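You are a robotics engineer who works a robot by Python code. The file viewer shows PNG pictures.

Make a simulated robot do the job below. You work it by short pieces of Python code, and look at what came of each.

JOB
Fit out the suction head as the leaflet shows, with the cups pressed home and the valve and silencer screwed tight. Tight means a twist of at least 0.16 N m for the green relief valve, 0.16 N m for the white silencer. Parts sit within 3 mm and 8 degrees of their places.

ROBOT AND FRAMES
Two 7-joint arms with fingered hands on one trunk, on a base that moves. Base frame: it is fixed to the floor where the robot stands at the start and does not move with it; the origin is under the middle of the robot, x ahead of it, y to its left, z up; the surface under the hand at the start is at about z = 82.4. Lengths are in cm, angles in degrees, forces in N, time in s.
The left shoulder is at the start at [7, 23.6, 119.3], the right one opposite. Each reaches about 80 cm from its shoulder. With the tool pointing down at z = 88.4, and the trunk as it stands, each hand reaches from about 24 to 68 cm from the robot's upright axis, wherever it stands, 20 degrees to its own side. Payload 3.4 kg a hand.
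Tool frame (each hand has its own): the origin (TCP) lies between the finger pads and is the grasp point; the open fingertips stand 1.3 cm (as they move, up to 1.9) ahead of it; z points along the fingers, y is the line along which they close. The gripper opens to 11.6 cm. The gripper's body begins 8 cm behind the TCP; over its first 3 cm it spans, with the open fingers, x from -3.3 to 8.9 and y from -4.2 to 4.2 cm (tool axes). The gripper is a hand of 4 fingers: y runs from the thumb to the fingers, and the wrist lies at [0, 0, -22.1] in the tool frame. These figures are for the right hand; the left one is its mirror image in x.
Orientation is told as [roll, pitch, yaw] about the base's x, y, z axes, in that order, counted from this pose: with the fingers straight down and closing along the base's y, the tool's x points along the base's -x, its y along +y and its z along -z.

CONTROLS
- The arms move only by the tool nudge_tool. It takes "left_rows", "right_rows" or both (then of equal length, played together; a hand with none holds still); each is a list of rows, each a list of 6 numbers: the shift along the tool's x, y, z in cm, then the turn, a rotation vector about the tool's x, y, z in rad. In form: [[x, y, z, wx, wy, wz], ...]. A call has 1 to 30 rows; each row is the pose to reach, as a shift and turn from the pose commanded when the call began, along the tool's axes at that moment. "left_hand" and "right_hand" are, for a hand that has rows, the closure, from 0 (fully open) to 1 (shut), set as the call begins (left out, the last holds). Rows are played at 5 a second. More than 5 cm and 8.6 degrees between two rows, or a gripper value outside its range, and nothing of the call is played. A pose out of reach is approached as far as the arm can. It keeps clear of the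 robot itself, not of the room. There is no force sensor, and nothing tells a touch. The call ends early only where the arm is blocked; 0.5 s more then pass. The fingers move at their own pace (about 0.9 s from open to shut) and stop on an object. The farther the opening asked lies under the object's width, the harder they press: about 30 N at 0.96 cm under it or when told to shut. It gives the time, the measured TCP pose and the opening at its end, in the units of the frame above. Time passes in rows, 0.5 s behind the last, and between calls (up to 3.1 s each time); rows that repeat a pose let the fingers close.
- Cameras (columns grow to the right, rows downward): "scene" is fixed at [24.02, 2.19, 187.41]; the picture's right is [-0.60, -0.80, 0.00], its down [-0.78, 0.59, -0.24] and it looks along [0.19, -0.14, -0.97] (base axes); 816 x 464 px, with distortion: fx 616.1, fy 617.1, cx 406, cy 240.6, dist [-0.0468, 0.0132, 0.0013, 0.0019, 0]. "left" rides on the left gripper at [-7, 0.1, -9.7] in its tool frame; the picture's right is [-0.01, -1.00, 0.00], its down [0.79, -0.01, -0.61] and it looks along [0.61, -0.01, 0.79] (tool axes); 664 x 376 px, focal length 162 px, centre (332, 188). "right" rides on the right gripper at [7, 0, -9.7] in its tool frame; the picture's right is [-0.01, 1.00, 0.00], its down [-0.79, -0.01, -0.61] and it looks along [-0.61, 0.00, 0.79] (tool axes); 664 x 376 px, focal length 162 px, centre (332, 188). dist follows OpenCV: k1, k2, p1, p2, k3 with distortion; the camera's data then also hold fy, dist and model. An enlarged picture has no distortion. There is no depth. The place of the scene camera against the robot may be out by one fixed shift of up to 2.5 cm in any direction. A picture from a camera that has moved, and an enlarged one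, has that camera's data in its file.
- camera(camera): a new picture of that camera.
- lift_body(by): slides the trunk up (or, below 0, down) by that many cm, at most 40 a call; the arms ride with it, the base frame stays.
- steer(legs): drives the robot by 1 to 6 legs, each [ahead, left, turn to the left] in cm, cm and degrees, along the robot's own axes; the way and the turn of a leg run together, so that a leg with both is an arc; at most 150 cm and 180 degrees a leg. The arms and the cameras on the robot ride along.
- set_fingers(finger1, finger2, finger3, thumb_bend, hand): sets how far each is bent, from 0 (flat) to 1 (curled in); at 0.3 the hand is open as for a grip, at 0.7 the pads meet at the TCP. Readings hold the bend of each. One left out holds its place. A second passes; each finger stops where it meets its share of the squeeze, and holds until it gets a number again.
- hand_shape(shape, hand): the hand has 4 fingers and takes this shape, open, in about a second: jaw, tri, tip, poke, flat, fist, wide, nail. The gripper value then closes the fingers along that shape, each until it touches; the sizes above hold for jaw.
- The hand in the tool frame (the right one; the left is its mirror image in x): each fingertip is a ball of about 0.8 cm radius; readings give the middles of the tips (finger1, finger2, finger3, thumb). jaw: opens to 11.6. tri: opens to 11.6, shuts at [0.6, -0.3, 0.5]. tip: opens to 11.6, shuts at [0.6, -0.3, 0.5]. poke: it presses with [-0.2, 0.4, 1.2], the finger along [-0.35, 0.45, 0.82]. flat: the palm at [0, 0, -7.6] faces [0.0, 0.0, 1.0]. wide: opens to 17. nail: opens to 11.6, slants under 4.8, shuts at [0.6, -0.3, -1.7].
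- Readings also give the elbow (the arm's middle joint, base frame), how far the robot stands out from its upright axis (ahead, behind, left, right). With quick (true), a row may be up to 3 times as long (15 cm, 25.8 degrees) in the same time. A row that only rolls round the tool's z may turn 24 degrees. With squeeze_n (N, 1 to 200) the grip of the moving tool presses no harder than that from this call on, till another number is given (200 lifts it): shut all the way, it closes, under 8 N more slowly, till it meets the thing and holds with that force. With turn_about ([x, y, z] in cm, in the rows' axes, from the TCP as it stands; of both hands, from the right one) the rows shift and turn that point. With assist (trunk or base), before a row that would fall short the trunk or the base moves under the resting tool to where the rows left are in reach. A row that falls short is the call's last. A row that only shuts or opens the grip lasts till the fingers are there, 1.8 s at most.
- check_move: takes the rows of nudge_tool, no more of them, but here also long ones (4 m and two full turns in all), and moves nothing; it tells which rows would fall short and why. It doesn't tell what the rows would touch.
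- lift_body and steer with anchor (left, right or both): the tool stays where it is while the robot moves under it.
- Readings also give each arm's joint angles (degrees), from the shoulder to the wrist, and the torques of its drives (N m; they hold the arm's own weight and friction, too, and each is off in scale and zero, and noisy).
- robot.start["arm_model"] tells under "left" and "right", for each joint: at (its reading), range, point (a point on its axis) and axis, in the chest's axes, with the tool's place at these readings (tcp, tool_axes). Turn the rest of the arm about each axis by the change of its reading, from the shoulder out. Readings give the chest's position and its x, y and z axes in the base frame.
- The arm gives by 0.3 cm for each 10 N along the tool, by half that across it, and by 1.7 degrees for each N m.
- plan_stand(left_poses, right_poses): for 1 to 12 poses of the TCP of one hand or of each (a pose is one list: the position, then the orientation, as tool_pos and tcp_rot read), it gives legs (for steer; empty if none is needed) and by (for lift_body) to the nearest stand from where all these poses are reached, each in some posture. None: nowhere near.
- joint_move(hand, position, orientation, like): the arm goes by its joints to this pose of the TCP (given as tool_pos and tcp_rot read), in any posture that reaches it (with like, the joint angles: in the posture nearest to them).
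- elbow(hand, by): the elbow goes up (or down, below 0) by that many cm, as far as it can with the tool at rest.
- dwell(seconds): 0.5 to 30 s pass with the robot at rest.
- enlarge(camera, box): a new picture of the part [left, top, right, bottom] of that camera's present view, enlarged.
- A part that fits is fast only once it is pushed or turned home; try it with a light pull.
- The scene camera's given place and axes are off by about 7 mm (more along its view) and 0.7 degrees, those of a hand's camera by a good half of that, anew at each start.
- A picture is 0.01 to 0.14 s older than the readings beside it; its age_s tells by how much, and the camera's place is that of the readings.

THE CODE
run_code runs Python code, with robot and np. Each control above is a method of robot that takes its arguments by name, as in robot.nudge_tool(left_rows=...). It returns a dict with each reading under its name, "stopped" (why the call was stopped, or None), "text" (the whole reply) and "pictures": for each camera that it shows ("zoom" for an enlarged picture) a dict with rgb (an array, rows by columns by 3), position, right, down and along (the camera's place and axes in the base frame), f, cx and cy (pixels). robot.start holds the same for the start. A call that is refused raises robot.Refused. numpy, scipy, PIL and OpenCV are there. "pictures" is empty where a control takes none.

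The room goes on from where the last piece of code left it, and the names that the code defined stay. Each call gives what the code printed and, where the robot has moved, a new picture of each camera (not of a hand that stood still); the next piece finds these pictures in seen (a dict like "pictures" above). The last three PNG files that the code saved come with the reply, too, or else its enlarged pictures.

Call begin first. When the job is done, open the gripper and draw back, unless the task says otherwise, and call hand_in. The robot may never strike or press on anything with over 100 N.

Request:
begin()

```text
The code runs in /workdir/runs/start0.
t: 0.0
left_tool_pos: [28.09, 5.17, 120.09]
left_tcp_rot: [0.0, 0.0, -0.1]
left_width: 11.58
left_shape: jaw
left_bend: [0.3, 0.3, 0.3, 0.3]
left_fingertips: [[-1.92, 6.59, 0.53], [1.92, 6.55, 0.53], [1.94, -6.64, 0.56], [-1.89, -6.6, 0.47]]
left_joint angles: [122.8, 29.3, -75.3, 114.9, -50.0, 103.1, 4.3]
left_joint torques: [5.64, -0.1, 3.85, -3.28, 0.07, -0.14, 0.2]
left_elbow: [27.63, 34.56, 133.54]
right_tool_pos: [31.66, -30.18, 116.75]
right_tcp_rot: [-0.1, 0.2, 0.1]
right_width: 11.58
right_shape: jaw
right_bend: [0.3, 0.3, 0.3, 0.3]
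right_fingertips: [[1.82, 6.57, 0.51], [-1.89, 6.62, 0.45], [-1.86, -6.6, 0.52], [1.88, -6.5, 0.46]]
right_joint angles: [17.3, 131.0, 8.6, 124.6, -42.0, 88.6, 120.7]
right_joint torques: [4.93, 4.14, 3.36, -2.88, 0.03, 0.06, 0.04]
right_elbow: [4.29, -44.02, 137.58]
trunk travel left (down, up): [-70.0, 24.0]
robot x, y, heading: [0.15, -0.28, 0.1]
stands out: [37.6, 26.3, 40.9, 51.8]
chest position: [0.22, -0.18, 119.3]
chest axes: [[1.0, 0.0, -0.0017], [0.0, 1.0, 0.0008], [0.0017, -0.0008, 1.0]]
at 0 s; pictures: scene, right, left
```

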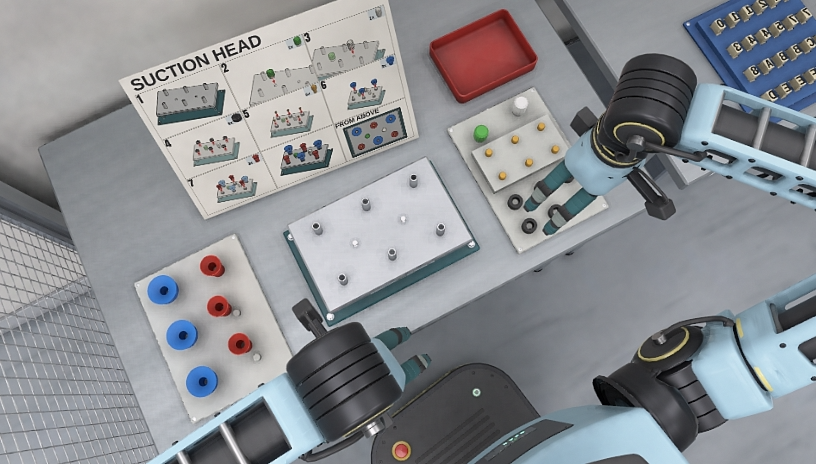

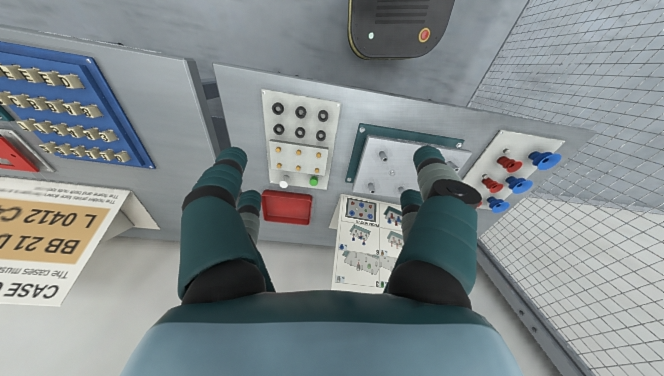

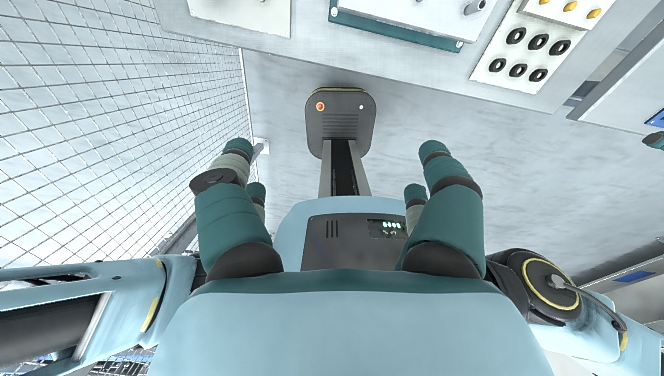

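```python
from PIL import Image
import json
def sv(p,name):
    Image.fromarray(p['rgb']).save(name)
r=robot.enlarge(camera='scene',box=[110,0,430,230])
print(r['text'])
p=r['pictures']['zoom']; print({k:v for k,v in p.items() if k!='rgb'}, p['rgb'].shape)
print(robot.start.keys())
print(robot.start['arm_model'])
for k,p in robot.start['pictures'].items(): print(k,{a:v for a,v in p.items() if a!='rgb'})
```

```text
1.95 times; it has an f, cx and cy of its own
{'position': array([ 24.02,   2.19, 187.41]), 'right': array([-0.6026, -0.798 ,  0.    ]), 'down': array([-0.7756,  0.5857, -0.2355]), 'along': array([ 0.1879, -0.1419, -0.9719]), 'f': 1204.3, 'cx': 680.0, 'cy': 479.5, 'age_s': 0.131} (459, 816, 3)
dict_keys(['stopped', 'text', 't', 'left_tool_pos', 'left_tcp_rot', 'left_width', 'left_shape', 'left_bend', 'left_fingertips', 'left_joint angles', 'left_joint torques', 'left_elbow', 'right_tool_pos', 'right_tcp_rot', 'right_width', 'right_shape', 'right_bend', 'right_fingertips', 'right_joint angles', 'right_joint torques', 'right_elbow', 'trunk travel left (down, up)', 'robot x, y, heading', 'stands out', 'chest position', 'chest axes', 'pictures', 'arm_model'])
{'left': {'at': [122.77, 29.3, -75.26, 114.89, -50.05, 103.12, 4.31], 'range': [[-66.0, 170.0], [-23.0, 147.0], [-147.0, 147.0], [2.0, 144.0], [-164.0, 164.0], [-115.0, 115.0], [-172.0, 172.0]], 'point': [[6.8, 17.01, 0.01], [6.8, 23.7, 0.0], [12.81, 27.72, 3.88], [27.58, 34.68, 14.29], [29.09, 25.51, 18.3], [27.58, 5.47, 23.02], [27.6, 5.46, 17.52]], 'axis': [[0.0, -1.0, 0.0008], [-0.5427, 0.0007, 0.8399], [-0.7325, -0.4898, -0.4729], [0.6295, -0.2225, -0.7445], [0.073, 0.9708, -0.2285], [0.9972, -0.0743, 0.0028], [-0.0027, 0.0018, 1.0]], 'slides': [False, False, False, False, False, False, False], 'tcp': [27.64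, 5.43, 0.88], 'tool_axes': [[-1.0, -0.0008, -0.0027], [-0.0008, 1.0, -0.0018], [0.0027, -0.0018, -1.0]]}, 'right': {'at': [17.3, 130.96, 8.62, 124.62, -41.97, 88.56, 120.66], 'range': [[-66.0, 170.0], [-23.0, 147.0], [-147.0, 147.0], [2.0, 144.0], [-164.0, 164.0], [-115.0, 115.0], [-172.0, 172.0]], 'point': [[6.8, -16.83, 0.03], [6.8, -23.52, 0.04], [5.19, -29.71, 5.18], [4.05, -43.87, 18.32], [13.42, -40.54, 20.23], [31.17, -30.02, 19.74], [31.18, -30.02, 14.24]], 'axis': [[0.0, -1.0, 0.0008], [-0.9542, -0.0002, -0.299], [-0.196, -0.7546, 0.6262], [-0.3662, 0.6487, 0.6671], [0.86, 0.5098, -0.0236], [-0.51, 0.8602, -0.0019], [0.0023, -0.0008, -1.0]], 'slides': [False, False, False, False, False, False, False], 'tcp': [31.22, -30.04, -2.4], 'tool_axes': [[-1.0, -0.0001, -0.0023], [-0.0001, 1.0, -0.0008], [0.0023, -0.0008, -1.0]]}}
scene {'position': array([ 24.02,   2.19, 187.41]), 'right': array([-0.6026, -0.798 ,  0.    ]), 'down': array([-0.7756,  0.5857, -0.2355]), 'along': array([ 0.1879, -0.1419, -0.9719]), 'f': 616.1, 'cx': 406.0, 'cy': 240.6, 'fy': 617.1, 'dist': array([-0.0468,  0.0132,  0.0013,  0.0019,  0.    ]), 'model': 'radial', 'age_s': 0.131}
right {'position': array([ 24.69, -29.99, 126.69]), 'right': array([ 8.6e-03,  1.0e+00, -2.0e-04]), 'down': array([ 0.7955, -0.0067,  0.606 ]), 'along': array([ 0.6059, -0.0053, -0.7955]), 'f': 162.5, 'cx': 332.0, 'cy': 188.0, 'age_s': 0.114}
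left {'position': array([ 35.04,   5.46, 129.82]), 'right': array([ 9.9e-03, -1.0e+00, -4.0e-04]), 'down': array([-0.7939, -0.0082,  0.6081]), 'along': array([-0.608 , -0.0058, -0.7939]), 'f': 162.5, 'cx': 332.0, 'cy': 188.0, 'age_s': 0.099}
at 0 s; pictures: 002_zoom.png
```

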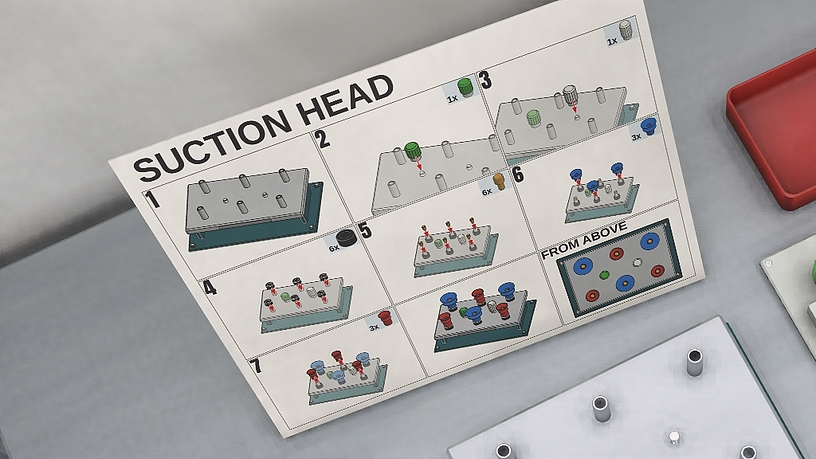

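```python
def zoom(cam,box,name=None):
    r=robot.enlarge(camera=cam,box=box); p=r['pictures']['zoom']
    if name: sv(p,name)
    return p
z1=zoom('scene',[130,60,266,137])
z2=zoom('scene',[230,25,366,102])
z3=zoom('scene',[280,0,416,77])
```

```text
at 0 s; pictures: 003_zoom.png, 004_zoom.png, 005_zoom.png
```

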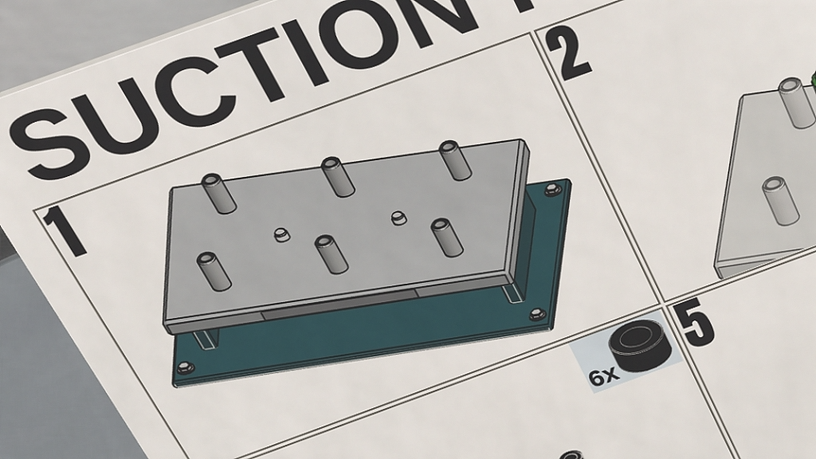

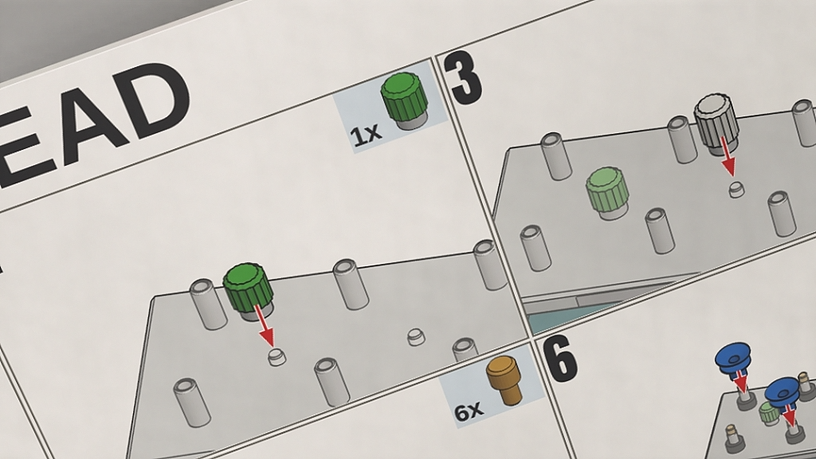

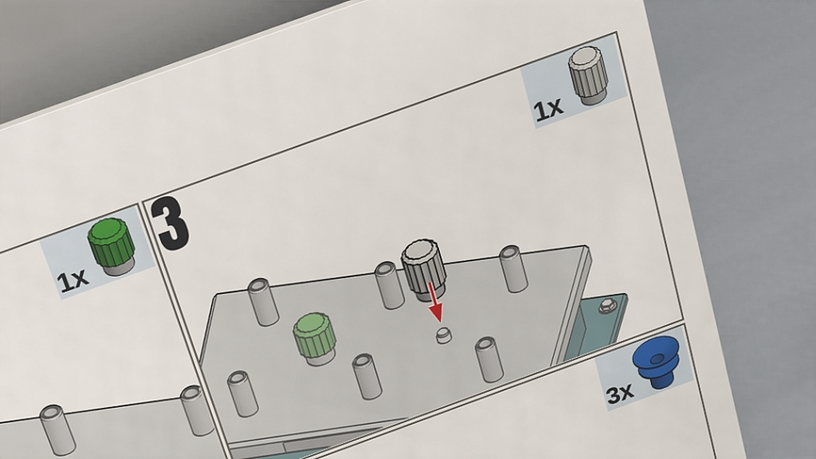

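```python
z4=zoom('scene',[150,105,286,182])
z5=zoom('scene',[230,75,366,152])
z6=zoom('scene',[300,45,436,122])
```

```text
at 0 s; pictures: 006_zoom.png, 007_zoom.png, 008_zoom.png
```

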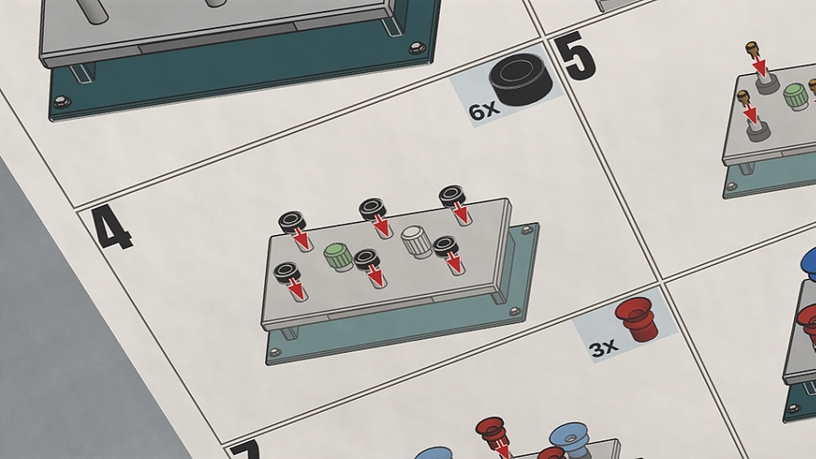

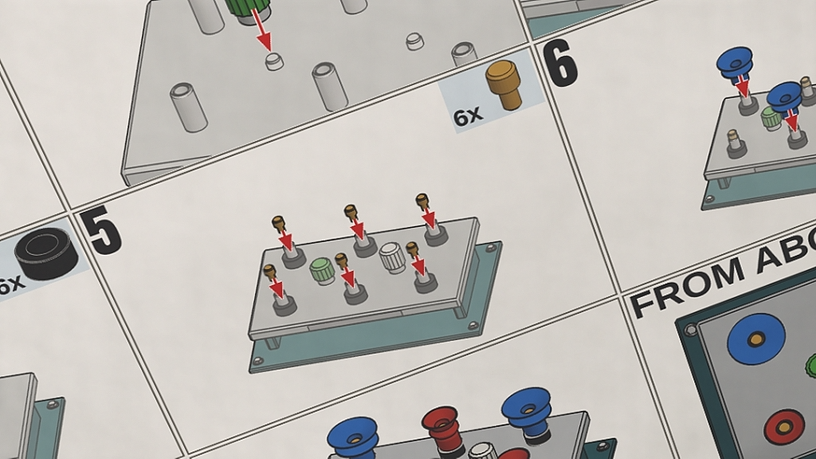

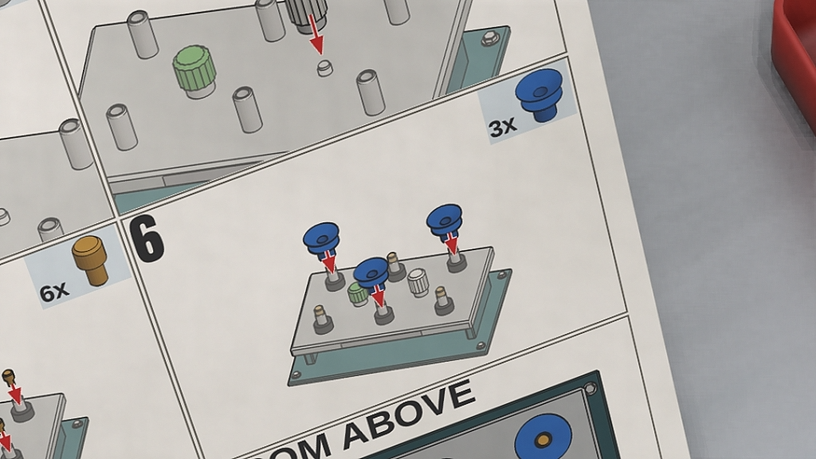

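```python
z7=zoom('scene',[170,145,306,222])
z8=zoom('scene',[240,120,376,197])
z9=zoom('scene',[305,95,441,172])
```

```text
at 0 s; pictures: 009_zoom.png, 010_zoom.png, 011_zoom.png
```

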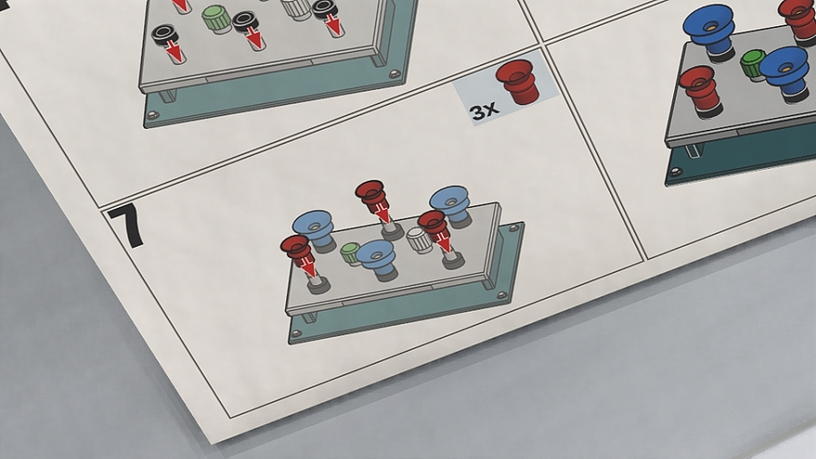

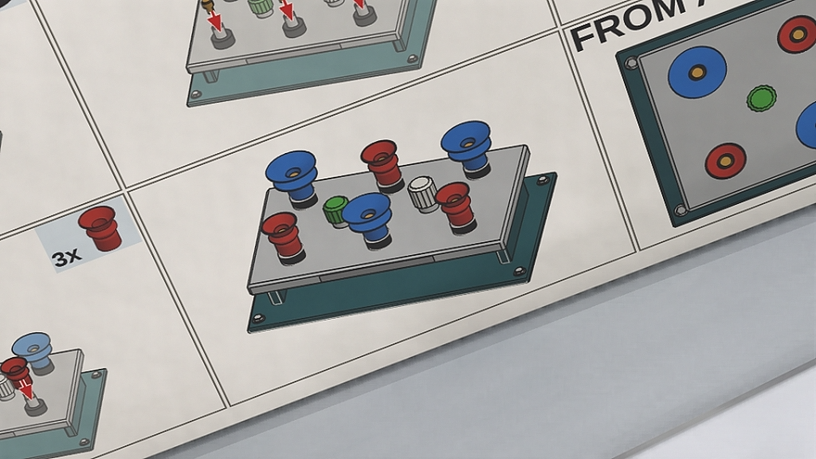

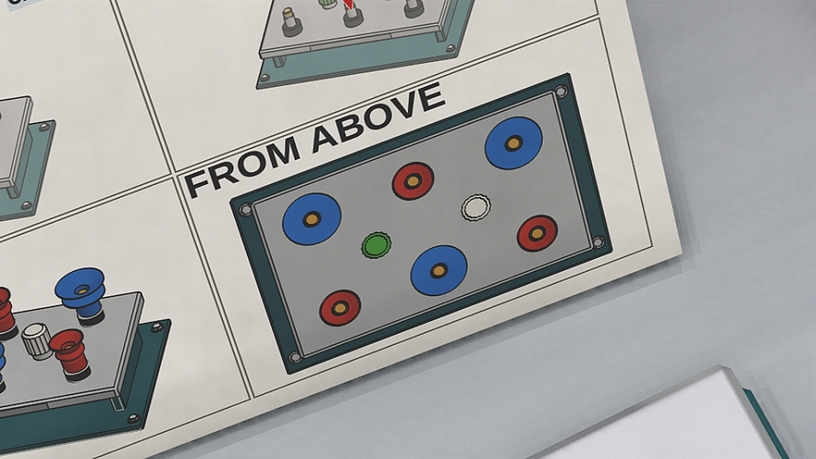

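```python
zp=zoom('scene',[260,150,500,330])
zr=zoom('scene',[430,80,630,260])
zl=zoom('scene',[120,225,320,430])
```

```text
at 0 s; pictures: 012_zoom.png, 013_zoom.png, 014_zoom.png
```

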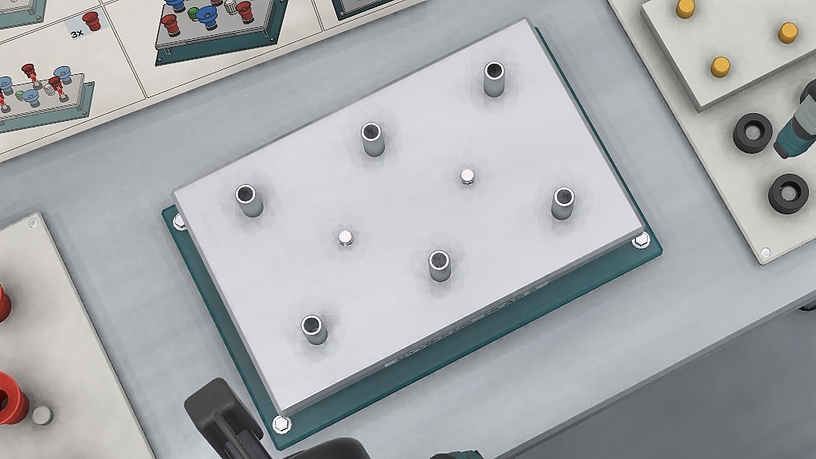

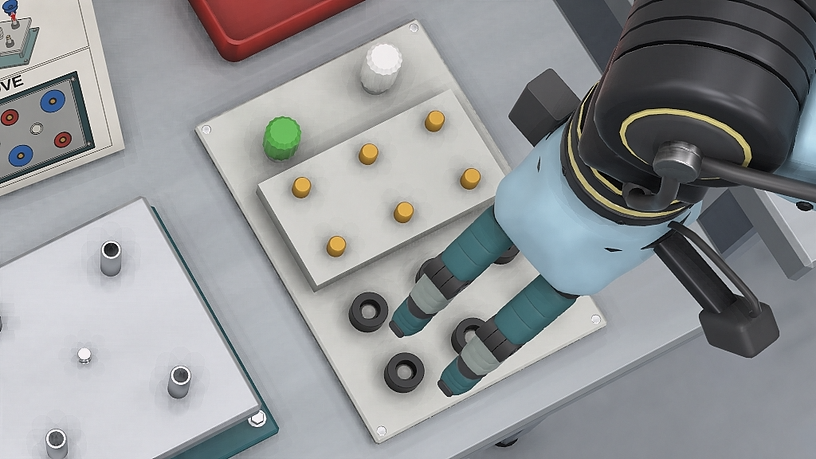

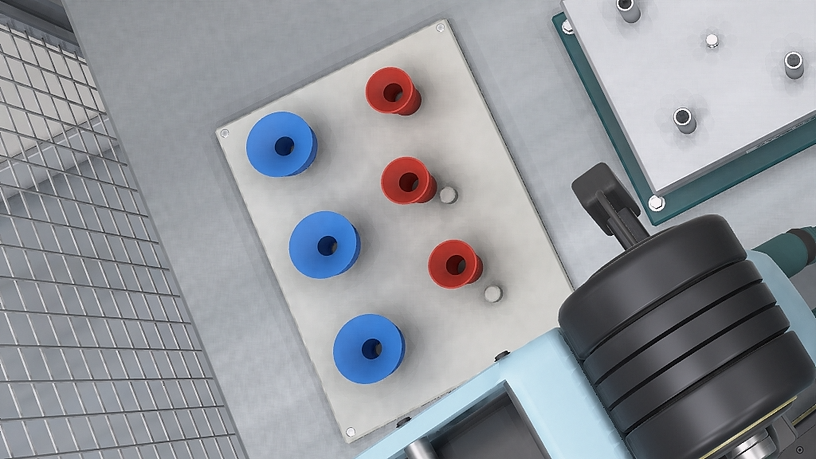

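```python
import cv2
from scipy.spatial.transform import Rotation as Rot
np.set_printoptions(precision=2,suppress=True,linewidth=160)
def ray(p,u,v):
    if 'dist' in p and p.get('dist') is not None:
        K=np.array([[p['f'],0,p['cx']],[0,p.get('fy',p['f']),p['cy']],[0,0,1]])
        x,y=cv2.undistortPoints(np.array([[[u,v]]],float),K,np.array(p['dist']))[0,0]
    else:
        x=(u-p['cx'])/p['f']; y=(v-p['cy'])/p['f']
    d=x*np.array(p['right'])+y*np.array(p['down'])+np.array(p['along'])
    return np.array(p['position'],float),d/np.linalg.norm(d)
def onz(p,u,v,z):
    o,d=ray(p,u,v); return o+d*(z-o[2])/d[2]
def proj(p,X):
    d=np.array(X,float)-p['position']
    z=d@p['along']
    return np.array([p['cx']+p['f']*(d@p['right'])/z,p['cy']+p['f']*(d@p['down'])/z])
for n,(u,v) in dict(A=(245,193),B=(371,131),C=(494,71),D=(311,325),E=(438,260),F=(564,196),s1=(345,237),s2=(467,175)).items():
    print(n,onz(zp,u,v,90))
for n,(u,v) in dict(c1=(172,192),c2=(530,17),c3=(645,228),c4=(281,410)).items(): print(n,onz(zp,u,v,87))
for n,(u,v) in dict(c1=(162,209),c3=(662,253),c4=(280,449)).items(): print(n,onz(zp,u,v,83))
for n,(u,v) in dict(g=(282,132),w=(384,58),b1=(301,185),b2=(368,152),b3=(435,119),b4=(336,244),b5=(404,210),b6=(471,177),r1=(368,310),r4=(404,371)).items(): print(n,onz(zr,u,v,85))
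for n,(u,v) in dict(b1=(279,144),b2=(323,244),b3=(368,349),r1=(390,90),r2=(406,180),r3=(453,264)).items(): print(n,onz(zl,u,v,86))
sc=robot.start['pictures']['scene']
for n,(u,v) in dict(t1=(40,147),t2=(160,455),t3=(672,202),t4=(540,2),l1=(204,219),l2=(417,138)).items(): print(n,onz(sc,u,v,82.4))
print(robot.start['text'])
```

```text
A [53.79 -1.75 90.  ]
B [ 52.27 -10.68  90.  ]
C [ 50.73 -19.55  90.  ]
D [44.22 -0.11 90.  ]
E [42.76 -9.02 90.  ]
F [ 41.26 -18.01  90.  ]
s1 [47.55 -5.17 90.  ]
s2 [ 46.14 -13.87  90.  ]
c1 [57.68  1.96 87.  ]
c2 [ 53.17 -24.53  87.  ]
c3 [ 36.84 -21.56  87.  ]
c4 [41.51  4.58 87.  ]
c1 [58.44  3.18 83.  ]
c3 [ 35.28 -22.34  83.  ]
c4 [40.13  6.23 83.  ]
g [ 51.83 -35.64  85.  ]
w [ 51.88 -45.01  85.  ]
b1 [ 47.92 -34.21  85.  ]
b2 [ 47.   -39.52  85.  ]
b3 [ 46.08 -44.89  85.  ]
b4 [ 43.06 -33.41  85.  ]
b5 [ 42.14 -38.77  85.  ]
b6 [ 41.2  -44.09  85.  ]
r1 [ 38.03 -32.13  85.  ]
r4 [ 33.2  -31.33  85.  ]
b1 [61.6  25.17 86.  ]
b2 [53.28 26.51 86.  ]
b3 [44.89 27.93 86.  ]
r1 [60.06 16.27 86.  ]
r2 [53.57 19.04 86.  ]
r3 [46.27 19.65 86.  ]
t1 [99.64 30.38 82.4 ]
t2 [39.88 40.75 82.4 ]
t3 [ 21.29 -55.49  82.4 ]
t4 [ 66.83 -62.9   82.4 ]
l1 [69.17 13.18 82.4 ]
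l2 [ 58.51 -26.37  82.4 ]
t: 0.0
left_tool_pos: [28.09, 5.17, 120.09]
left_tcp_rot: [0.0, 0.0, -0.1]
left_width: 11.58
left_shape: jaw
left_bend: [0.3, 0.3, 0.3, 0.3]
left_fingertips: [[-1.92, 6.59, 0.53], [1.92, 6.55, 0.53], [1.94, -6.64, 0.56], [-1.89, -6.6, 0.47]]
left_joint angles: [122.8, 29.3, -75.3, 114.9, -50.0, 103.1, 4.3]
left_joint torques: [5.64, -0.1, 3.85, -3.28, 0.07, -0.14, 0.2]
left_elbow: [27.63, 34.56, 133.54]
right_tool_pos: [31.66, -30.18, 116.75]
right_tcp_rot: [-0.1, 0.2, 0.1]
right_width: 11.58
right_shape: jaw
right_bend: [0.3, 0.3, 0.3, 0.3]
right_fingertips: [[1.82, 6.57, 0.51], [-1.89, 6.62, 0.45], [-1.86, -6.6, 0.52], [1.88, -6.5, 0.46]]
right_joint angles: [17.3, 131.0, 8.6, 124.6, -42.0, 88.6, 120.7]
right_joint torques: [4.93, 4.14, 3.36, -2.88, 0.03, 0.06, 0.04]
right_elbow: [4.29, -44.02, 137.58]
trunk travel left (down, up): [-70.0, 24.0]
robot x, y, heading: [0.15, -0.28, 0.1]
stands out: [37.6, 26.3, 40.9, 51.8]
chest position: [0.22, -0.18, 119.3]
chest axes: [[1.0, 0.0, -0.0017], [0.0, 1.0, 0.0008], [0.0017, -0.0008, 1.0]]
at 0 s; pictures: none, as the robot has not moved
```

```python
R0=np.diag([-1.,1,-1])
def rpy2R(rpy): return Rot.from_euler('xyz',rpy,degrees=True).as_matrix()@R0
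def R2rpy(R): return Rot.from_matrix(R@R0.T).as_euler('xyz',degrees=True)
last=dict(robot.start)
def upd(r):
    global last
    for k,v in r.items():
        if k!='pictures': last[k]=v
    if r.get('stopped'): print('STOPPED:',r['stopped'])
    return r
def meas(h): return np.array(last[h+'_tool_pos'],float),rpy2R(last[h+'_tcp_rot'])
def tips(h): return np.array(last[h+'_fingertips'])
def grip(h,c,n=5,sq=None):
    kw={h+'_rows':[[0]*6]*n,h+'_hand':c}
    if sq is not None: kw['squeeze_n']=sq
    return upd(robot.nudge_tool(**kw))
h='right'
for shp in ['tri','tip','nail']:
    r=upd(robot.hand_shape(shape=shp,hand=h))
    print(shp,last[h+'_width'],last[h+'_bend'],tips(h).tolist())
    for c in [0.5,0.7,0.8,0.9,1.0]:
        r=grip(h,c,1)
        print(c,last['t'],last[h+'_width'],last[h+'_bend'],tips(h).tolist(),last[h+'_tool_pos'],last[h+'_tcp_rot'])
        if c==0.8: sv(r['pictures']['right'],shp+'.png')
print(r['text']); print(r['pictures'].keys())
```

```text
tri 11.58 [0.3, 0.3, 0.3, 0.3] [[1.82, 6.57, 0.51], [-1.89, 6.62, 0.45], [-1.86, -6.6, 0.52], [1.88, -6.5, 0.46]]
0.5 3.6 5.72 [0.5, 0.5, 0.5, 0.5] [[1.88, 3.72, 0.53], [-1.86, 3.72, 0.53], [-1.84, -3.69, 0.46], [1.83, -3.67, 0.37]] [31.6, -30.01, 116.91] [0.0, 0.2, 0.1]
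0.7 5.0 3.31 [0.59, 0.59, 0.59, 0.58] [[1.89, 2.44, 0.54], [-1.85, 2.43, 0.55], [-1.88, -2.43, 0.51], [1.91, -2.49, 0.52]] [31.61, -30.01, 116.94] [0.0, 0.2, 0.1]
0.8 6.0 2.43 [0.62, 0.62, 0.62, 0.61] [[1.86, 1.92, 0.38], [-1.89, 1.88, 0.36], [-2.0, -1.89, 0.4], [1.9, -2.0, 0.37]] [31.61, -30.01, 116.94] [0.0, 0.2, 0.1]
Traceback (most recent call last):
  File "code7", line 25, in <module>
    if c==0.8: sv(r['pictures']['right'],shp+'.png')
                  ~~~~~~~~~~~~~^^^^^^^^^
KeyError: 'right'
at 6 s; pictures: scene, right
```

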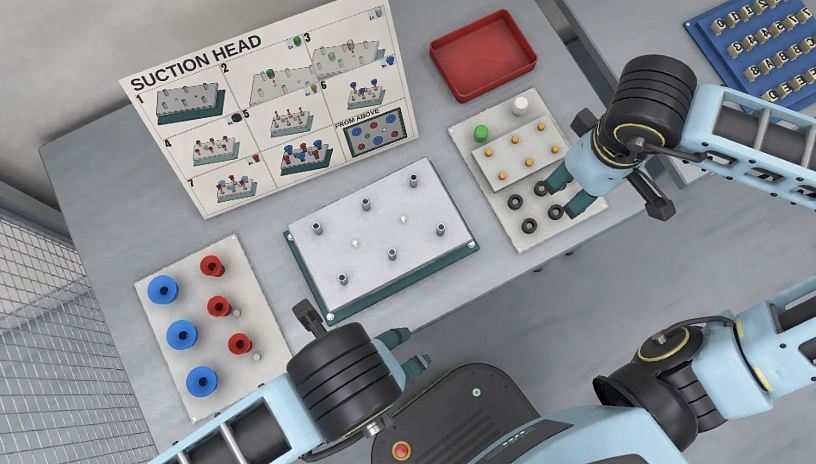

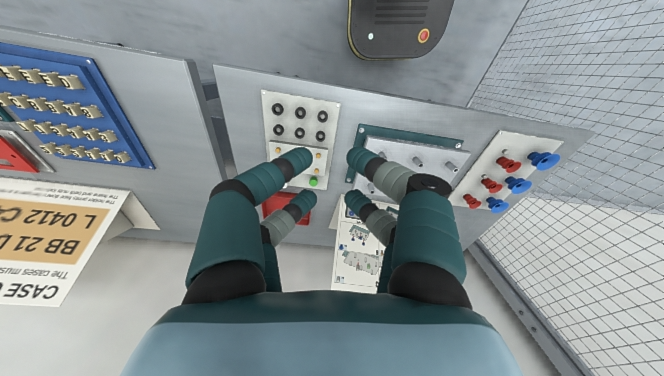

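```python
print(r['text'])
def cam(c,name=None):
    r=robot.camera(camera=c); p=r['pictures'][c]
    if name: sv(p,name)
    return p
h='right'
ims=[]
for shp in ['tri','tip','nail']:
    r=upd(robot.hand_shape(shape=shp,hand=h))
    print(shp,last[h+'_shape'],last[h+'_width'],last[h+'_bend'],tips(h).tolist())
    for c in [0.6,0.8,0.9,1.0]:
        r=grip(h,c,4)
        print(c,last['t'],last[h+'_width'],last[h+'_bend'],tips(h).tolist(),last[h+'_tool_pos'],last[h+'_tcp_rot'])
        if c in(0.8,1.0): ims.append(cam('right')['rgb'][80:320,172:492])
Image.fromarray(np.vstack([np.hstack(ims[0::2]),np.hstack(ims[1::2])])).save('shapes.png')
```

```text
t: 6.0
left_tool_pos: [28.05, 5.2, 120.06]
left_tcp_rot: [0.0, 0.1, -0.1]
left_width: 11.58
left_shape: jaw
left_bend: [0.3, 0.3, 0.3, 0.3]
left_fingertips: [[-1.92, 6.59, 0.53], [1.92, 6.55, 0.53], [1.94, -6.64, 0.56], [-1.89, -6.6, 0.47]]
left_joint angles: [122.8, 29.3, -75.3, 115.0, -50.0, 103.1, 4.4]
left_joint torques: [5.63, -0.09, 3.81, -3.33, 0.1, -0.14, 0.21]
left_elbow: [27.63, 34.56, 133.54]
right_tool_pos: [31.61, -30.01, 116.94]
right_tcp_rot: [0.0, 0.2, 0.1]
right_width: 2.43
right_shape: tri
right_bend: [0.62, 0.62, 0.62, 0.61]
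right_fingertips: [[1.86, 1.92, 0.38], [-1.89, 1.88, 0.36], [-2.0, -1.89, 0.4], [1.9, -2.0, 0.37]]
right_joint angles: [17.4, 131.0, 8.7, 124.8, -41.8, 88.6, 120.8]
right_joint torques: [4.78, 4.08, 3.22, -2.94, 0.07, 0.1, 0.06]
right_elbow: [4.44, -43.97, 137.77]
right joints allow a turn about the tool's z of: [60.0, -310.0]
trunk travel left (down, up): [-70.0, 24.0]
robot x, y, heading: [0.15, -0.28, 0.1]
stands out: [37.6, 26.3, 40.9, 51.8]
chest position: [0.22, -0.18, 119.3]
chest axes: [[1.0, 0.0, -0.0016], [0.0, 1.0, 0.0008], [0.0016, -0.0008, 1.0]]
tri tri 11.47 [0.3, 0.3, 0.3, 0.31] [[1.87, 6.57, 0.48], [-1.99, 6.56, 0.51], [-1.91, -6.58, 0.51], [1.9, -6.53, 0.47]]
0.6 8.8 4.71 [0.54, 0.54, 0.54, 0.54] [[1.92, 3.17, 0.47], [-1.94, 3.21, 0.55], [-1.89, -3.2, 0.6], [1.9, -3.05, 0.49]] [31.61, -30.01, 116.93] [0.0, 0.2, 0.1]
0.8 10.4 2.32 [0.62, 0.62, 0.62, 0.62] [[1.91, 1.85, 0.52], [-1.92, 1.96, 0.44], [-1.89, -1.88, 0.38], [1.97, -1.87, 0.5]] [31.61, -30.01, 116.94] [0.0, 0.2, 0.1]
0.9 11.8 1.14 [0.66, 0.66, 0.66, 0.66] [[1.93, 1.26, 0.5], [-1.88, 1.41, 0.52], [-1.96, -1.36, 0.55], [1.85, -1.34, 0.39]] [31.61, -30.01, 116.94] [0.0, 0.2, 0.1]
1.0 13.2 0.01 [0.72, 0.72, 0.72, 0.73] [[1.97, 0.51, 0.39], [-1.9, 0.47, 0.46], [-1.91, -0.46, 0.4], [1.92, -0.42, 0.34]] [31.61, -30.01, 116.94] [0.0, 0.2, 0.1]
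tip tip 11.47 [0.34, 0.34, 0.34, 0.3] [[1.92, 6.0, 0.63], [-1.89, 6.04, 0.72], [-1.98, -6.05, 0.66], [1.89, -6.11, 0.59]]
0.6 16.1 4.5 [0.54, 0.55, 0.55, 0.54] [[1.89, 3.13, 0.43], [-1.91, 3.02, 0.51], [-1.93, -3.05, 0.55], [1.84, -3.14, 0.53]] [31.61, -30.01, 116.94] [0.0, 0.2, 0.1]
0.8 17.6 2.29 [0.62, 0.62, 0.62, 0.62] [[1.82, 2.01, 0.51], [-1.89, 1.89, 0.43], [-1.92, -1.92, 0.4], [1.88, -2.02, 0.5]] [31.61, -30.01, 116.93] [0.0, 0.2, 0.1]
0.9 19.1 1.0 [0.66, 0.66, 0.66, 0.66] [[1.93, 1.33, 0.45], [-1.89, 1.24, 0.52], [-1.88, -1.35, 0.43], [1.91, -1.39, 0.44]] [31.61, -30.01, 116.94] [0.0, 0.2, 0.1]
1.0 20.2 0.01 [0.71, 0.72, 0.72, 0.71] [[1.97, 0.52, 0.44], [-1.96, 0.45, 0.34], [-1.96, -0.5, 0.39], [1.88, -0.33, 0.29]] [31.61, -30.01, 116.94] [0.0, 0.2, 0.1]
nail nail 11.55 [0.33, 0.34, 0.34, 0.3] [[1.97, 6.06, 0.59], [-1.92, 5.97, 0.71], [-1.88, -5.92, 0.7], [1.88, -6.38, 0.65]]
0.6 23.9 4.59 [0.59, 0.58, 0.58, 0.48] [[1.95, 2.82, -1.42], [-1.83, 2.8, -1.4], [-1.93, -2.78, -1.44], [1.89, -2.83, -1.33]] [31.61, -30.01, 116.93] [0.0, 0.2, 0.1]
0.8 25.6 2.3 [0.67, 0.67, 0.67, 0.48] [[1.89, 2.03, -1.7], [-1.9, 1.83, -1.69], [-1.88, -1.91, -1.66], [1.86, -1.86, -1.74]] [31.61, -30.01, 116.94] [0.0, 0.2, 0.1]
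0.9 26.8 1.14 [0.72, 0.72, 0.72, 0.48] [[1.97, 1.27, -1.77], [-1.96, 1.36, -1.81], [-1.85, -1.37, -1.86], [1.87, -1.33, -1.61]] [31.61, -30.01, 116.94] [0.0, 0.2, 0.1]
1.0 28.1 0.02 [0.77, 0.77, 0.77, 0.56] [[1.88, 0.49, -1.79], [-1.9, 0.5, -1.87], [-1.89, -0.48, -1.98], [1.92, -0.33, -1.91]] [31.61, -30.01, 116.94] [0.0, 0.2, 0.1]
at 28 s; pictures: scene, right, shapes.png
```

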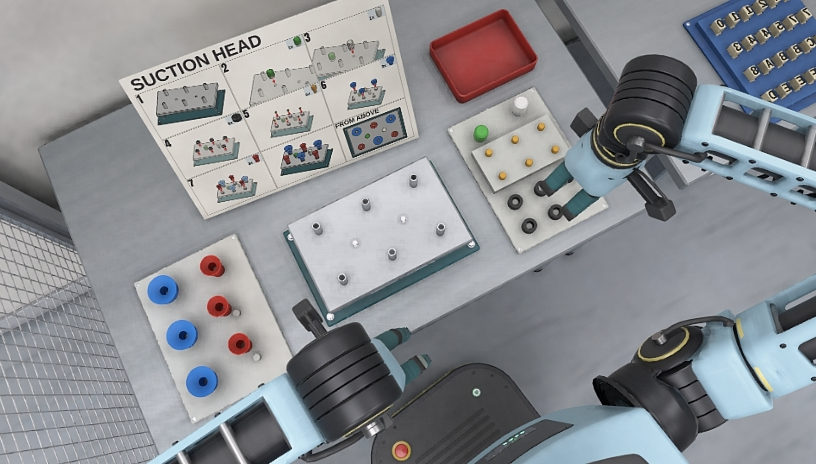

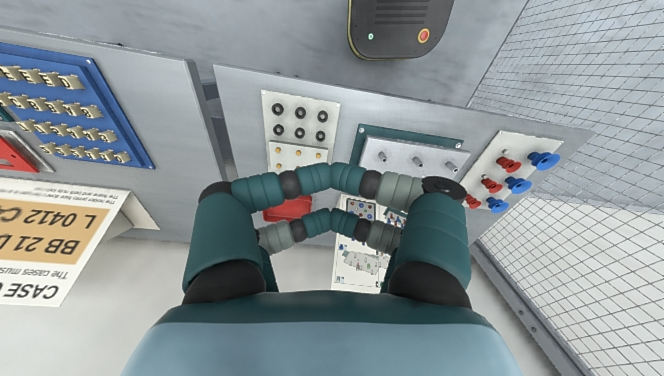

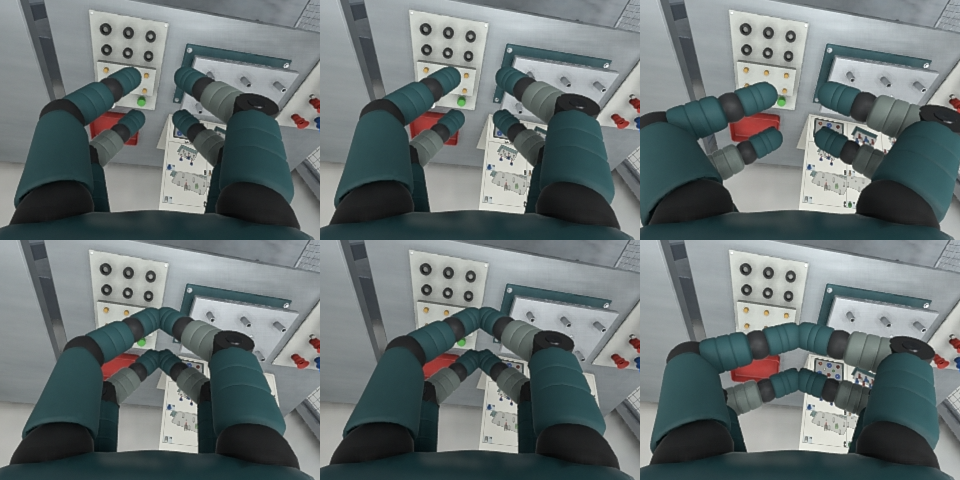

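```python
import time
cmd={h:meas(h) for h in('left','right')}
def sync(h): cmd[h]=meas(h)
def rows_to(h,wps,step=3.0,dstep=7.0):
    p0,Rc=cmd[h]; rows=[]; pa,Ra=p0,Rc
    for (p,R) in wps:
        p=np.array(p,float)
        rv=Rot.from_matrix(Ra.T@R).as_rotvec()
        n=int(max(1,np.ceil(np.linalg.norm(p-pa)/step-1e-9),np.ceil(np.degrees(np.linalg.norm(rv))/dstep-1e-9)))
        for i in range(1,n+1):
            rows.append((pa+(p-pa)*i/n,Ra@Rot.from_rotvec(rv*i/n).as_matrix()))
        pa,Ra=p,R
    return rows
def rel(h,poses):
    p0,Rc=cmd[h]
    return [list(map(float,np.r_[Rc.T@(p-p0),Rot.from_matrix(Rc.T@R).as_rotvec()])) for p,R in poses]
def play(h,poses,c=None,sq=None,**kw):
    i=0;r=None
    while i<len(poses):
        ch=[]
        for q in poses[i:i+30]:
            if ch and np.linalg.norm(Rot.from_matrix(cmd[h][1].T@q[1]).as_rotvec())>2.9: break
            ch.append(q)
        k={h+'_rows':rel(h,ch)}; k.update(kw)
        if c is not None and i==0: k[h+'_hand']=c
        if sq is not None: k['squeeze_n']=sq
        r=upd(robot.nudge_tool(**k))
        if r.get('stopped'):
            print(r['text'][:600]); sync(h); raise RuntimeError('stopped')
        cmd[h]=ch[-1]; i+=len(ch)
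    return r
def go(h,p,R=None,step=3.0,dstep=7.0,hold=1,**kw):
    if R is None: R=cmd[h][1]
    elif np.ndim(R)==1: R=rpy2R(R)
    poses=rows_to(h,[(p,R)],step,dstep)
    return play(h,poses+[poses[-1]]*hold,**kw)
def err(h):
    p,R=meas(h); return p-cmd[h][0],np.degrees(Rot.from_matrix(R@cmd[h][1].T).as_rotvec())
def chk(h,p,R):
    if np.ndim(R)==1: R=rpy2R(R)
    r=robot.check_move(**{h+'_rows':rel(h,[(np.array(p,float),R)])}); return r['text']
def st(h): print(h,last['t'],last[h+'_tool_pos'],last[h+'_tcp_rot'],'w',last[h+'_width'],'err',*err(h),'J',last[h+'_joint angles'])
upd(robot.hand_shape(shape='jaw',hand='right'))
print(chk('left',[38,25,115],[0,0,0]))
print(chk('right',[44,-12,103],[0,0,-10]))
go('left',[38,25,115],[0,0,0]); st('left')
go('right',[44,-12,103],[0,0,-10]); st('right')
print(last['text'])
```

```text
every row is in reach
left fingertips at the last pose, as now bent (base frame): [[39.7, 31.8, 114.6], [35.9, 31.8, 114.6], [35.9, 18.6, 114.6], [39.7, 18.6, 114.6]]
every row is in reach
right fingertips at the last pose, as now bent (base frame): [[43.1, -6.0, 102.3], [46.9, -6.6, 102.3], [44.8, -18.4, 102.3], [41.0, -18.1, 102.4]]
left 32.2 [37.84, 25.25, 115.07] [0.0, 0.1, -0.1] w 11.58 err [-0.16  0.25  0.07] [ 0.   0.1 -0.1] J [114.0, 64.3, -82.7, 115.9, -66.9, 110.8, -33.4]
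right 35.4 [44.11, -12.15, 102.81] [0.2, -0.4, -10.1] w 11.55 err [ 0.11 -0.15 -0.19] [ 0.13 -0.43 -0.1 ] J [-52.1, 146.9, 56.5, 107.7, -62.8, 72.0, 161.0]
t: 35.4
left_tool_pos: [37.85, 25.29, 115.09]
left_tcp_rot: [0.0, 0.1, -0.1]
left_width: 11.58
left_shape: jaw
left_bend: [0.3, 0.3, 0.3, 0.3]
left_fingertips: [[-1.92, 6.59, 0.53], [1.92, 6.55, 0.53], [1.94, -6.64, 0.56], [-1.89, -6.6, 0.47]]
left_joint angles: [114.1, 64.4, -82.6, 116.0, -66.7, 110.8, -33.3]
left_joint torques: [5.59, -2.26, 4.39, -2.39, 0.08, -0.16, 0.2]
left_elbow: [19.93, 46.91, 125.68]
right_tool_pos: [44.11, -12.15, 102.81]
right_tcp_rot: [0.2, -0.4, -10.1]
right_width: 11.55
right_shape: jaw
right_bend: [0.3, 0.3, 0.3, 0.3]
right_fingertips: [[1.91, 6.61, 0.45], [-1.95, 6.55, 0.48], [-1.95, -6.62, 0.51], [1.87, -6.57, 0.55]]
right_joint angles: [-52.1, 146.9, 56.5, 107.7, -62.8, 72.0, 161.0]
right_joint torques: [14.99, 0.0, 4.08, -1.66, -0.02, 0.02, 0.02]
right_elbow: [27.07, -36.87, 133.07]
right joints allow a turn about the tool's z of: [10.0, -330.0]
trunk travel left (down, up): [-70.0, 24.0]
robot x, y, heading: [0.15, -0.28, 0.1]
stands out: [48.8, 26.3, 53.8, 43.7]
chest position: [0.3, 0.06, 119.38]
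chest axes: [[1.0, 0.0, -0.0024], [0.0, 1.0, -0.0005], [0.0024, 0.0005, 1.0]]
at 35 s; pictures: scene, right, left
```

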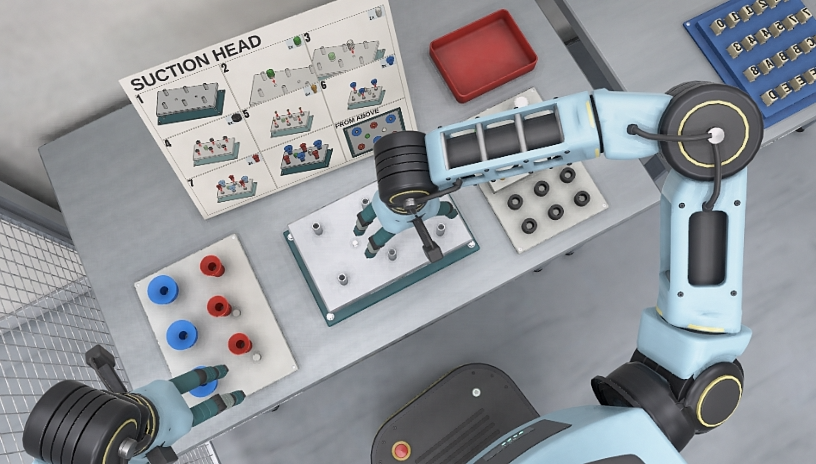

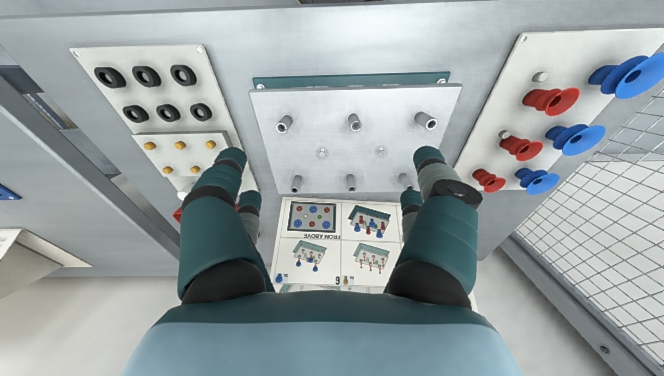

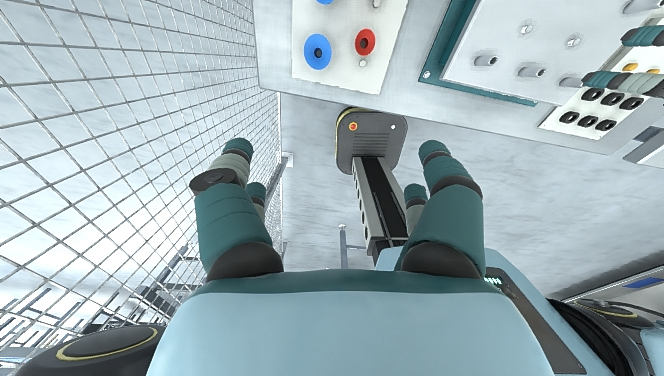

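```python
a=zoom('right',[265,95,445,200]); print({k:v for k,v in a.items() if k!='rgb'},a['rgb'].shape)
b=zoom('right',[460,50,664,200])
c=zoom('right',[70,50,250,200])
```

```text
{'position': array([ 37.18, -10.64, 112.48]), 'right': array([0.18, 0.98, 0.  ]), 'down': array([ 0.78, -0.15,  0.61]), 'along': array([ 0.6 , -0.11, -0.79]), 'f': 582.0, 'cx': 249.6, 'cy': 333.0, 'age_s': 0.128} (376, 664, 3)
at 35 s; pictures: 048_zoom.png, 049_zoom.png, 050_zoom.png
```

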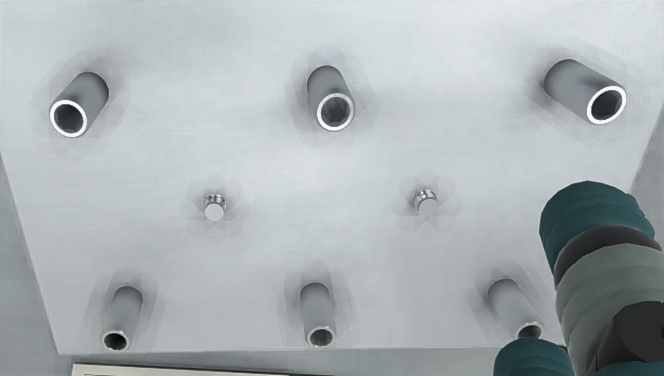

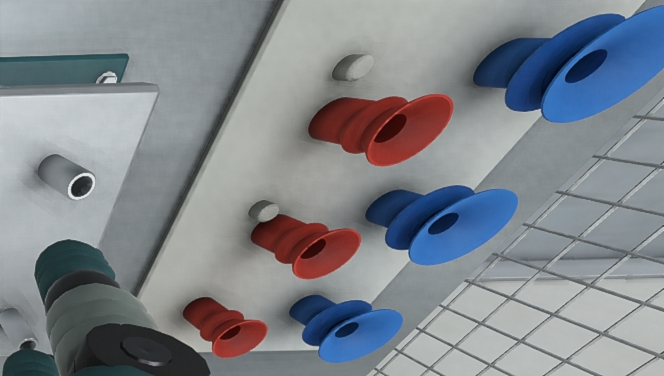

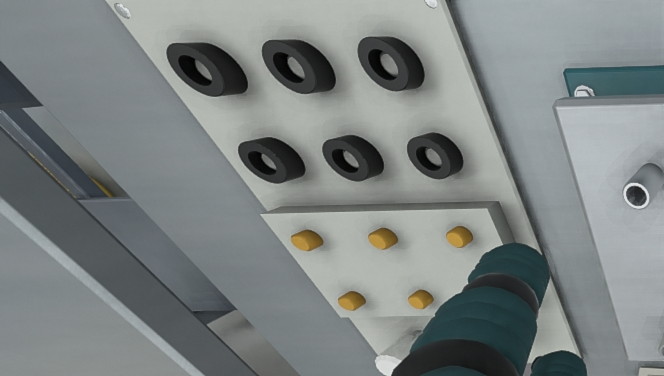

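```python
from scipy.optimize import least_squares
AM=robot.start['arm_model']
def fk(h,q,chest=None,allp=False):
    m=AM[h]; R=np.eye(3); t=np.zeros(3); pts=[]
    for i in range(7):
        a=np.array(m['axis'][i]); a=a/np.linalg.norm(a); pt=np.array(m['point'][i])
        pts.append(R@pt+t)
        Ri=Rot.from_rotvec(a*np.radians(q[i]-m['at'][i])).as_matrix()
        t=t+R@(pt-Ri@pt); R=R@Ri
    p=R@np.array(m['tcp'])+t; Rt=R@np.array(m['tool_axes']).T
    if chest is None: chest=(np.array(last['chest position']),np.array(last['chest axes']).T)
    p=chest[0]+chest[1]@p; Rt=chest[1]@Rt
    if allp: return p,Rt,[chest[0]+chest[1]@x for x in pts]
    return p,Rt
for h in('left','right'):
    p,R=fk(h,last[h+'_joint angles']); print(p,R2rpy(R),last[h+'_tool_pos'],last[h+'_tcp_rot'])
def ik_all(h,p,R,chest=None,n=60,seed=0):
    rng=np.random.default_rng(seed); rg=np.array(AM[h]['range']); out=[]
    for k in range(n):
        q0=rg[:,0]+(rg[:,1]-rg[:,0])*(0.05+0.9*rng.random(7))
        def f(q):
            a,b=fk(h,q,chest); return np.r_[a-p,30*Rot.from_matrix(b@R.T).as_rotvec()]
        s=least_squares(f,q0,bounds=(rg[:,0],rg[:,1]),max_nfev=60)
        if s.cost<1e-3:
            q=s.x; mg=np.minimum(q-rg[:,0],rg[:,1]-q)
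            out.append((mg[:6].min(),q,fk(h,q,chest,True)[2][3]))
    out.sort(key=lambda x:-x[0]); return out
t0=time.time()
for cz in(119.3,):
  for P in([47,-10,93],[47,-39,88]):
    ch=(np.array([0.2,0,cz]),np.eye(3))
    o=ik_all('right',np.array(P,float),rpy2R([0,0,-10]),ch,n=40)
    print(cz,P)
    for m,q,e in o[:40:2]: print('  ',round(m),q.round(0),e.round(0))
print(time.time()-t0)
```

```text
[ 37.67  25.27 115.28] [-0.13 -0.05  0.06] [37.85, 25.29, 115.09] [0.0, 0.1, -0.1]
[ 43.89 -12.06 102.87] [ -0.    -0.51 -10.02] [44.11, -12.15, 102.81] [0.2, -0.4, -10.1]
119.3 [47, -10, 93]
   34 [  92.   33. -100.   97.  -89.   81.  165.] [ 32. -36. 120.]
   20 [ 74.  32. -78.  97.  77. -95. -17.] [ 31. -36. 113.]
   14 [  66.   30.  -68.   97.   71. -101.  -19.] [ 30. -35. 110.]
   11 [  63.   29.  -64.   97.   68. -104.  -20.] [ 30. -35. 109.]
   3 [  53.   24.  -52.   97.   57. -112.  -24.] [ 29. -32. 105.]
   1 [  51.   22.  -49.   97.   54. -114.  -26.] [ 29. -32. 104.]
119.3 [47, -39, 88]
   41 [  89.   70. -104.   93.  -91.   74.  124.] [ 19. -48. 118.]
   24 [ 42.  64. -45.  93.  71. -91. -59.] [ 18. -47. 111.]
   21 [  36.   61.  -37.   93. -113.   94.  120.] [ 18. -47. 109.]
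   16 [  30.   56.  -26.   93. -118.   99.  117.] [ 17. -46. 107.]
   14 [  28.   54.  -22.   93.   59. -101.  -64.] [ 17. -45. 106.]
   7 [111. -16. 133.  93.  67.  54.  38.] [ 33. -18. 127.]
   2 [  23.   38.   -4.   93.   40. -113.  -74.] [ 18. -40. 100.]
   1 [ 119.   60. -146.   93.  -76.   60.  122.] [ 21. -46. 125.]
   1 [102. -22. 122.  93.  79.  63.  35.] [ 33. -15. 123.]
   0 [ 120.   -5.  147.   93. -131.  -43. -133.] [ 32. -22. 131.]
   0 [120.  -5. 147.  93.  48.  43.  47.] [ 32. -23. 131.]
14.481146335601807
at 35 s; pictures: none, as the robot has not moved
```

```python
def ik_near(h,p,R,q0,chest=None,w=0.002):
    rg=np.array(AM[h]['range']); q0=np.clip(np.array(q0,float),rg[:,0]+.01,rg[:,1]-.01)
    def f(q):
        a,b=fk(h,q,chest); return np.r_[a-p,30*Rot.from_matrix(b@R.T).as_rotvec(),w*(q-q0)]
    s=least_squares(f,q0,bounds=(rg[:,0],rg[:,1])); return s.x,np.linalg.norm(s.fun[:6])
go('right',[38,-25,116],[0,0,30]); st('right')
qa=np.array(last['right_joint angles'])
qb,e=ik_near('right',np.array([38,-25,116.]),rpy2R([0,0,30]),[100,50,-90,110,-70,100,110]); print(qb,e)
for s in np.linspace(0,1,9):
    p,R,pts=fk('right',qa+(qb-qa)*s,allp=True); print(round(s,2),p,R[:,2],pts[3])
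```

```text
right 37.4 [37.95, -25.16, 115.75] [0.1, -0.2, 29.8] w 11.55 err [-0.05 -0.16 -0.25] [ 0.19 -0.12 -0.2 ] J [-34.9, 118.3, 63.0, 115.3, -58.6, 100.2, 110.5]
[113.78  63.27 -81.42 114.3  -66.62 111.93 116.45] 0.00022267203376078078
0.0 [ 37.7  -25.12 115.92] [ 0. -0. -1.] [ 16.87 -46.36 131.12]
0.12 [ 36.96 -30.84 116.86] [ 0.04  0.02 -1.  ] [ 12.38 -48.21 130.22]
0.25 [ 35.82 -34.49 116.58] [ 0.06  0.09 -0.99] [  9.32 -49.64 127.62]
0.38 [ 35.21 -35.72 115.43] [ 0.07  0.19 -0.98] [  8.28 -50.54 124.23]
0.5 [ 35.46 -34.72 114.22] [ 0.05  0.27 -0.96] [  9.32 -50.85 121.13]
0.62 [ 36.28 -32.16 113.63] [ 0.02  0.32 -0.95] [ 12.   -50.56 119.33]
0.75 [ 37.12 -28.99 113.84] [-0.01  0.29 -0.96] [ 15.44 -49.7  119.47]
0.88 [ 37.68 -26.29 114.68] [-0.02  0.18 -0.98] [ 18.61 -48.36 121.73]
1.0 [ 38. -25. 116.] [-0.  0. -1.] [ 20.48 -46.65 125.75]
at 37 s; pictures: scene, right
```

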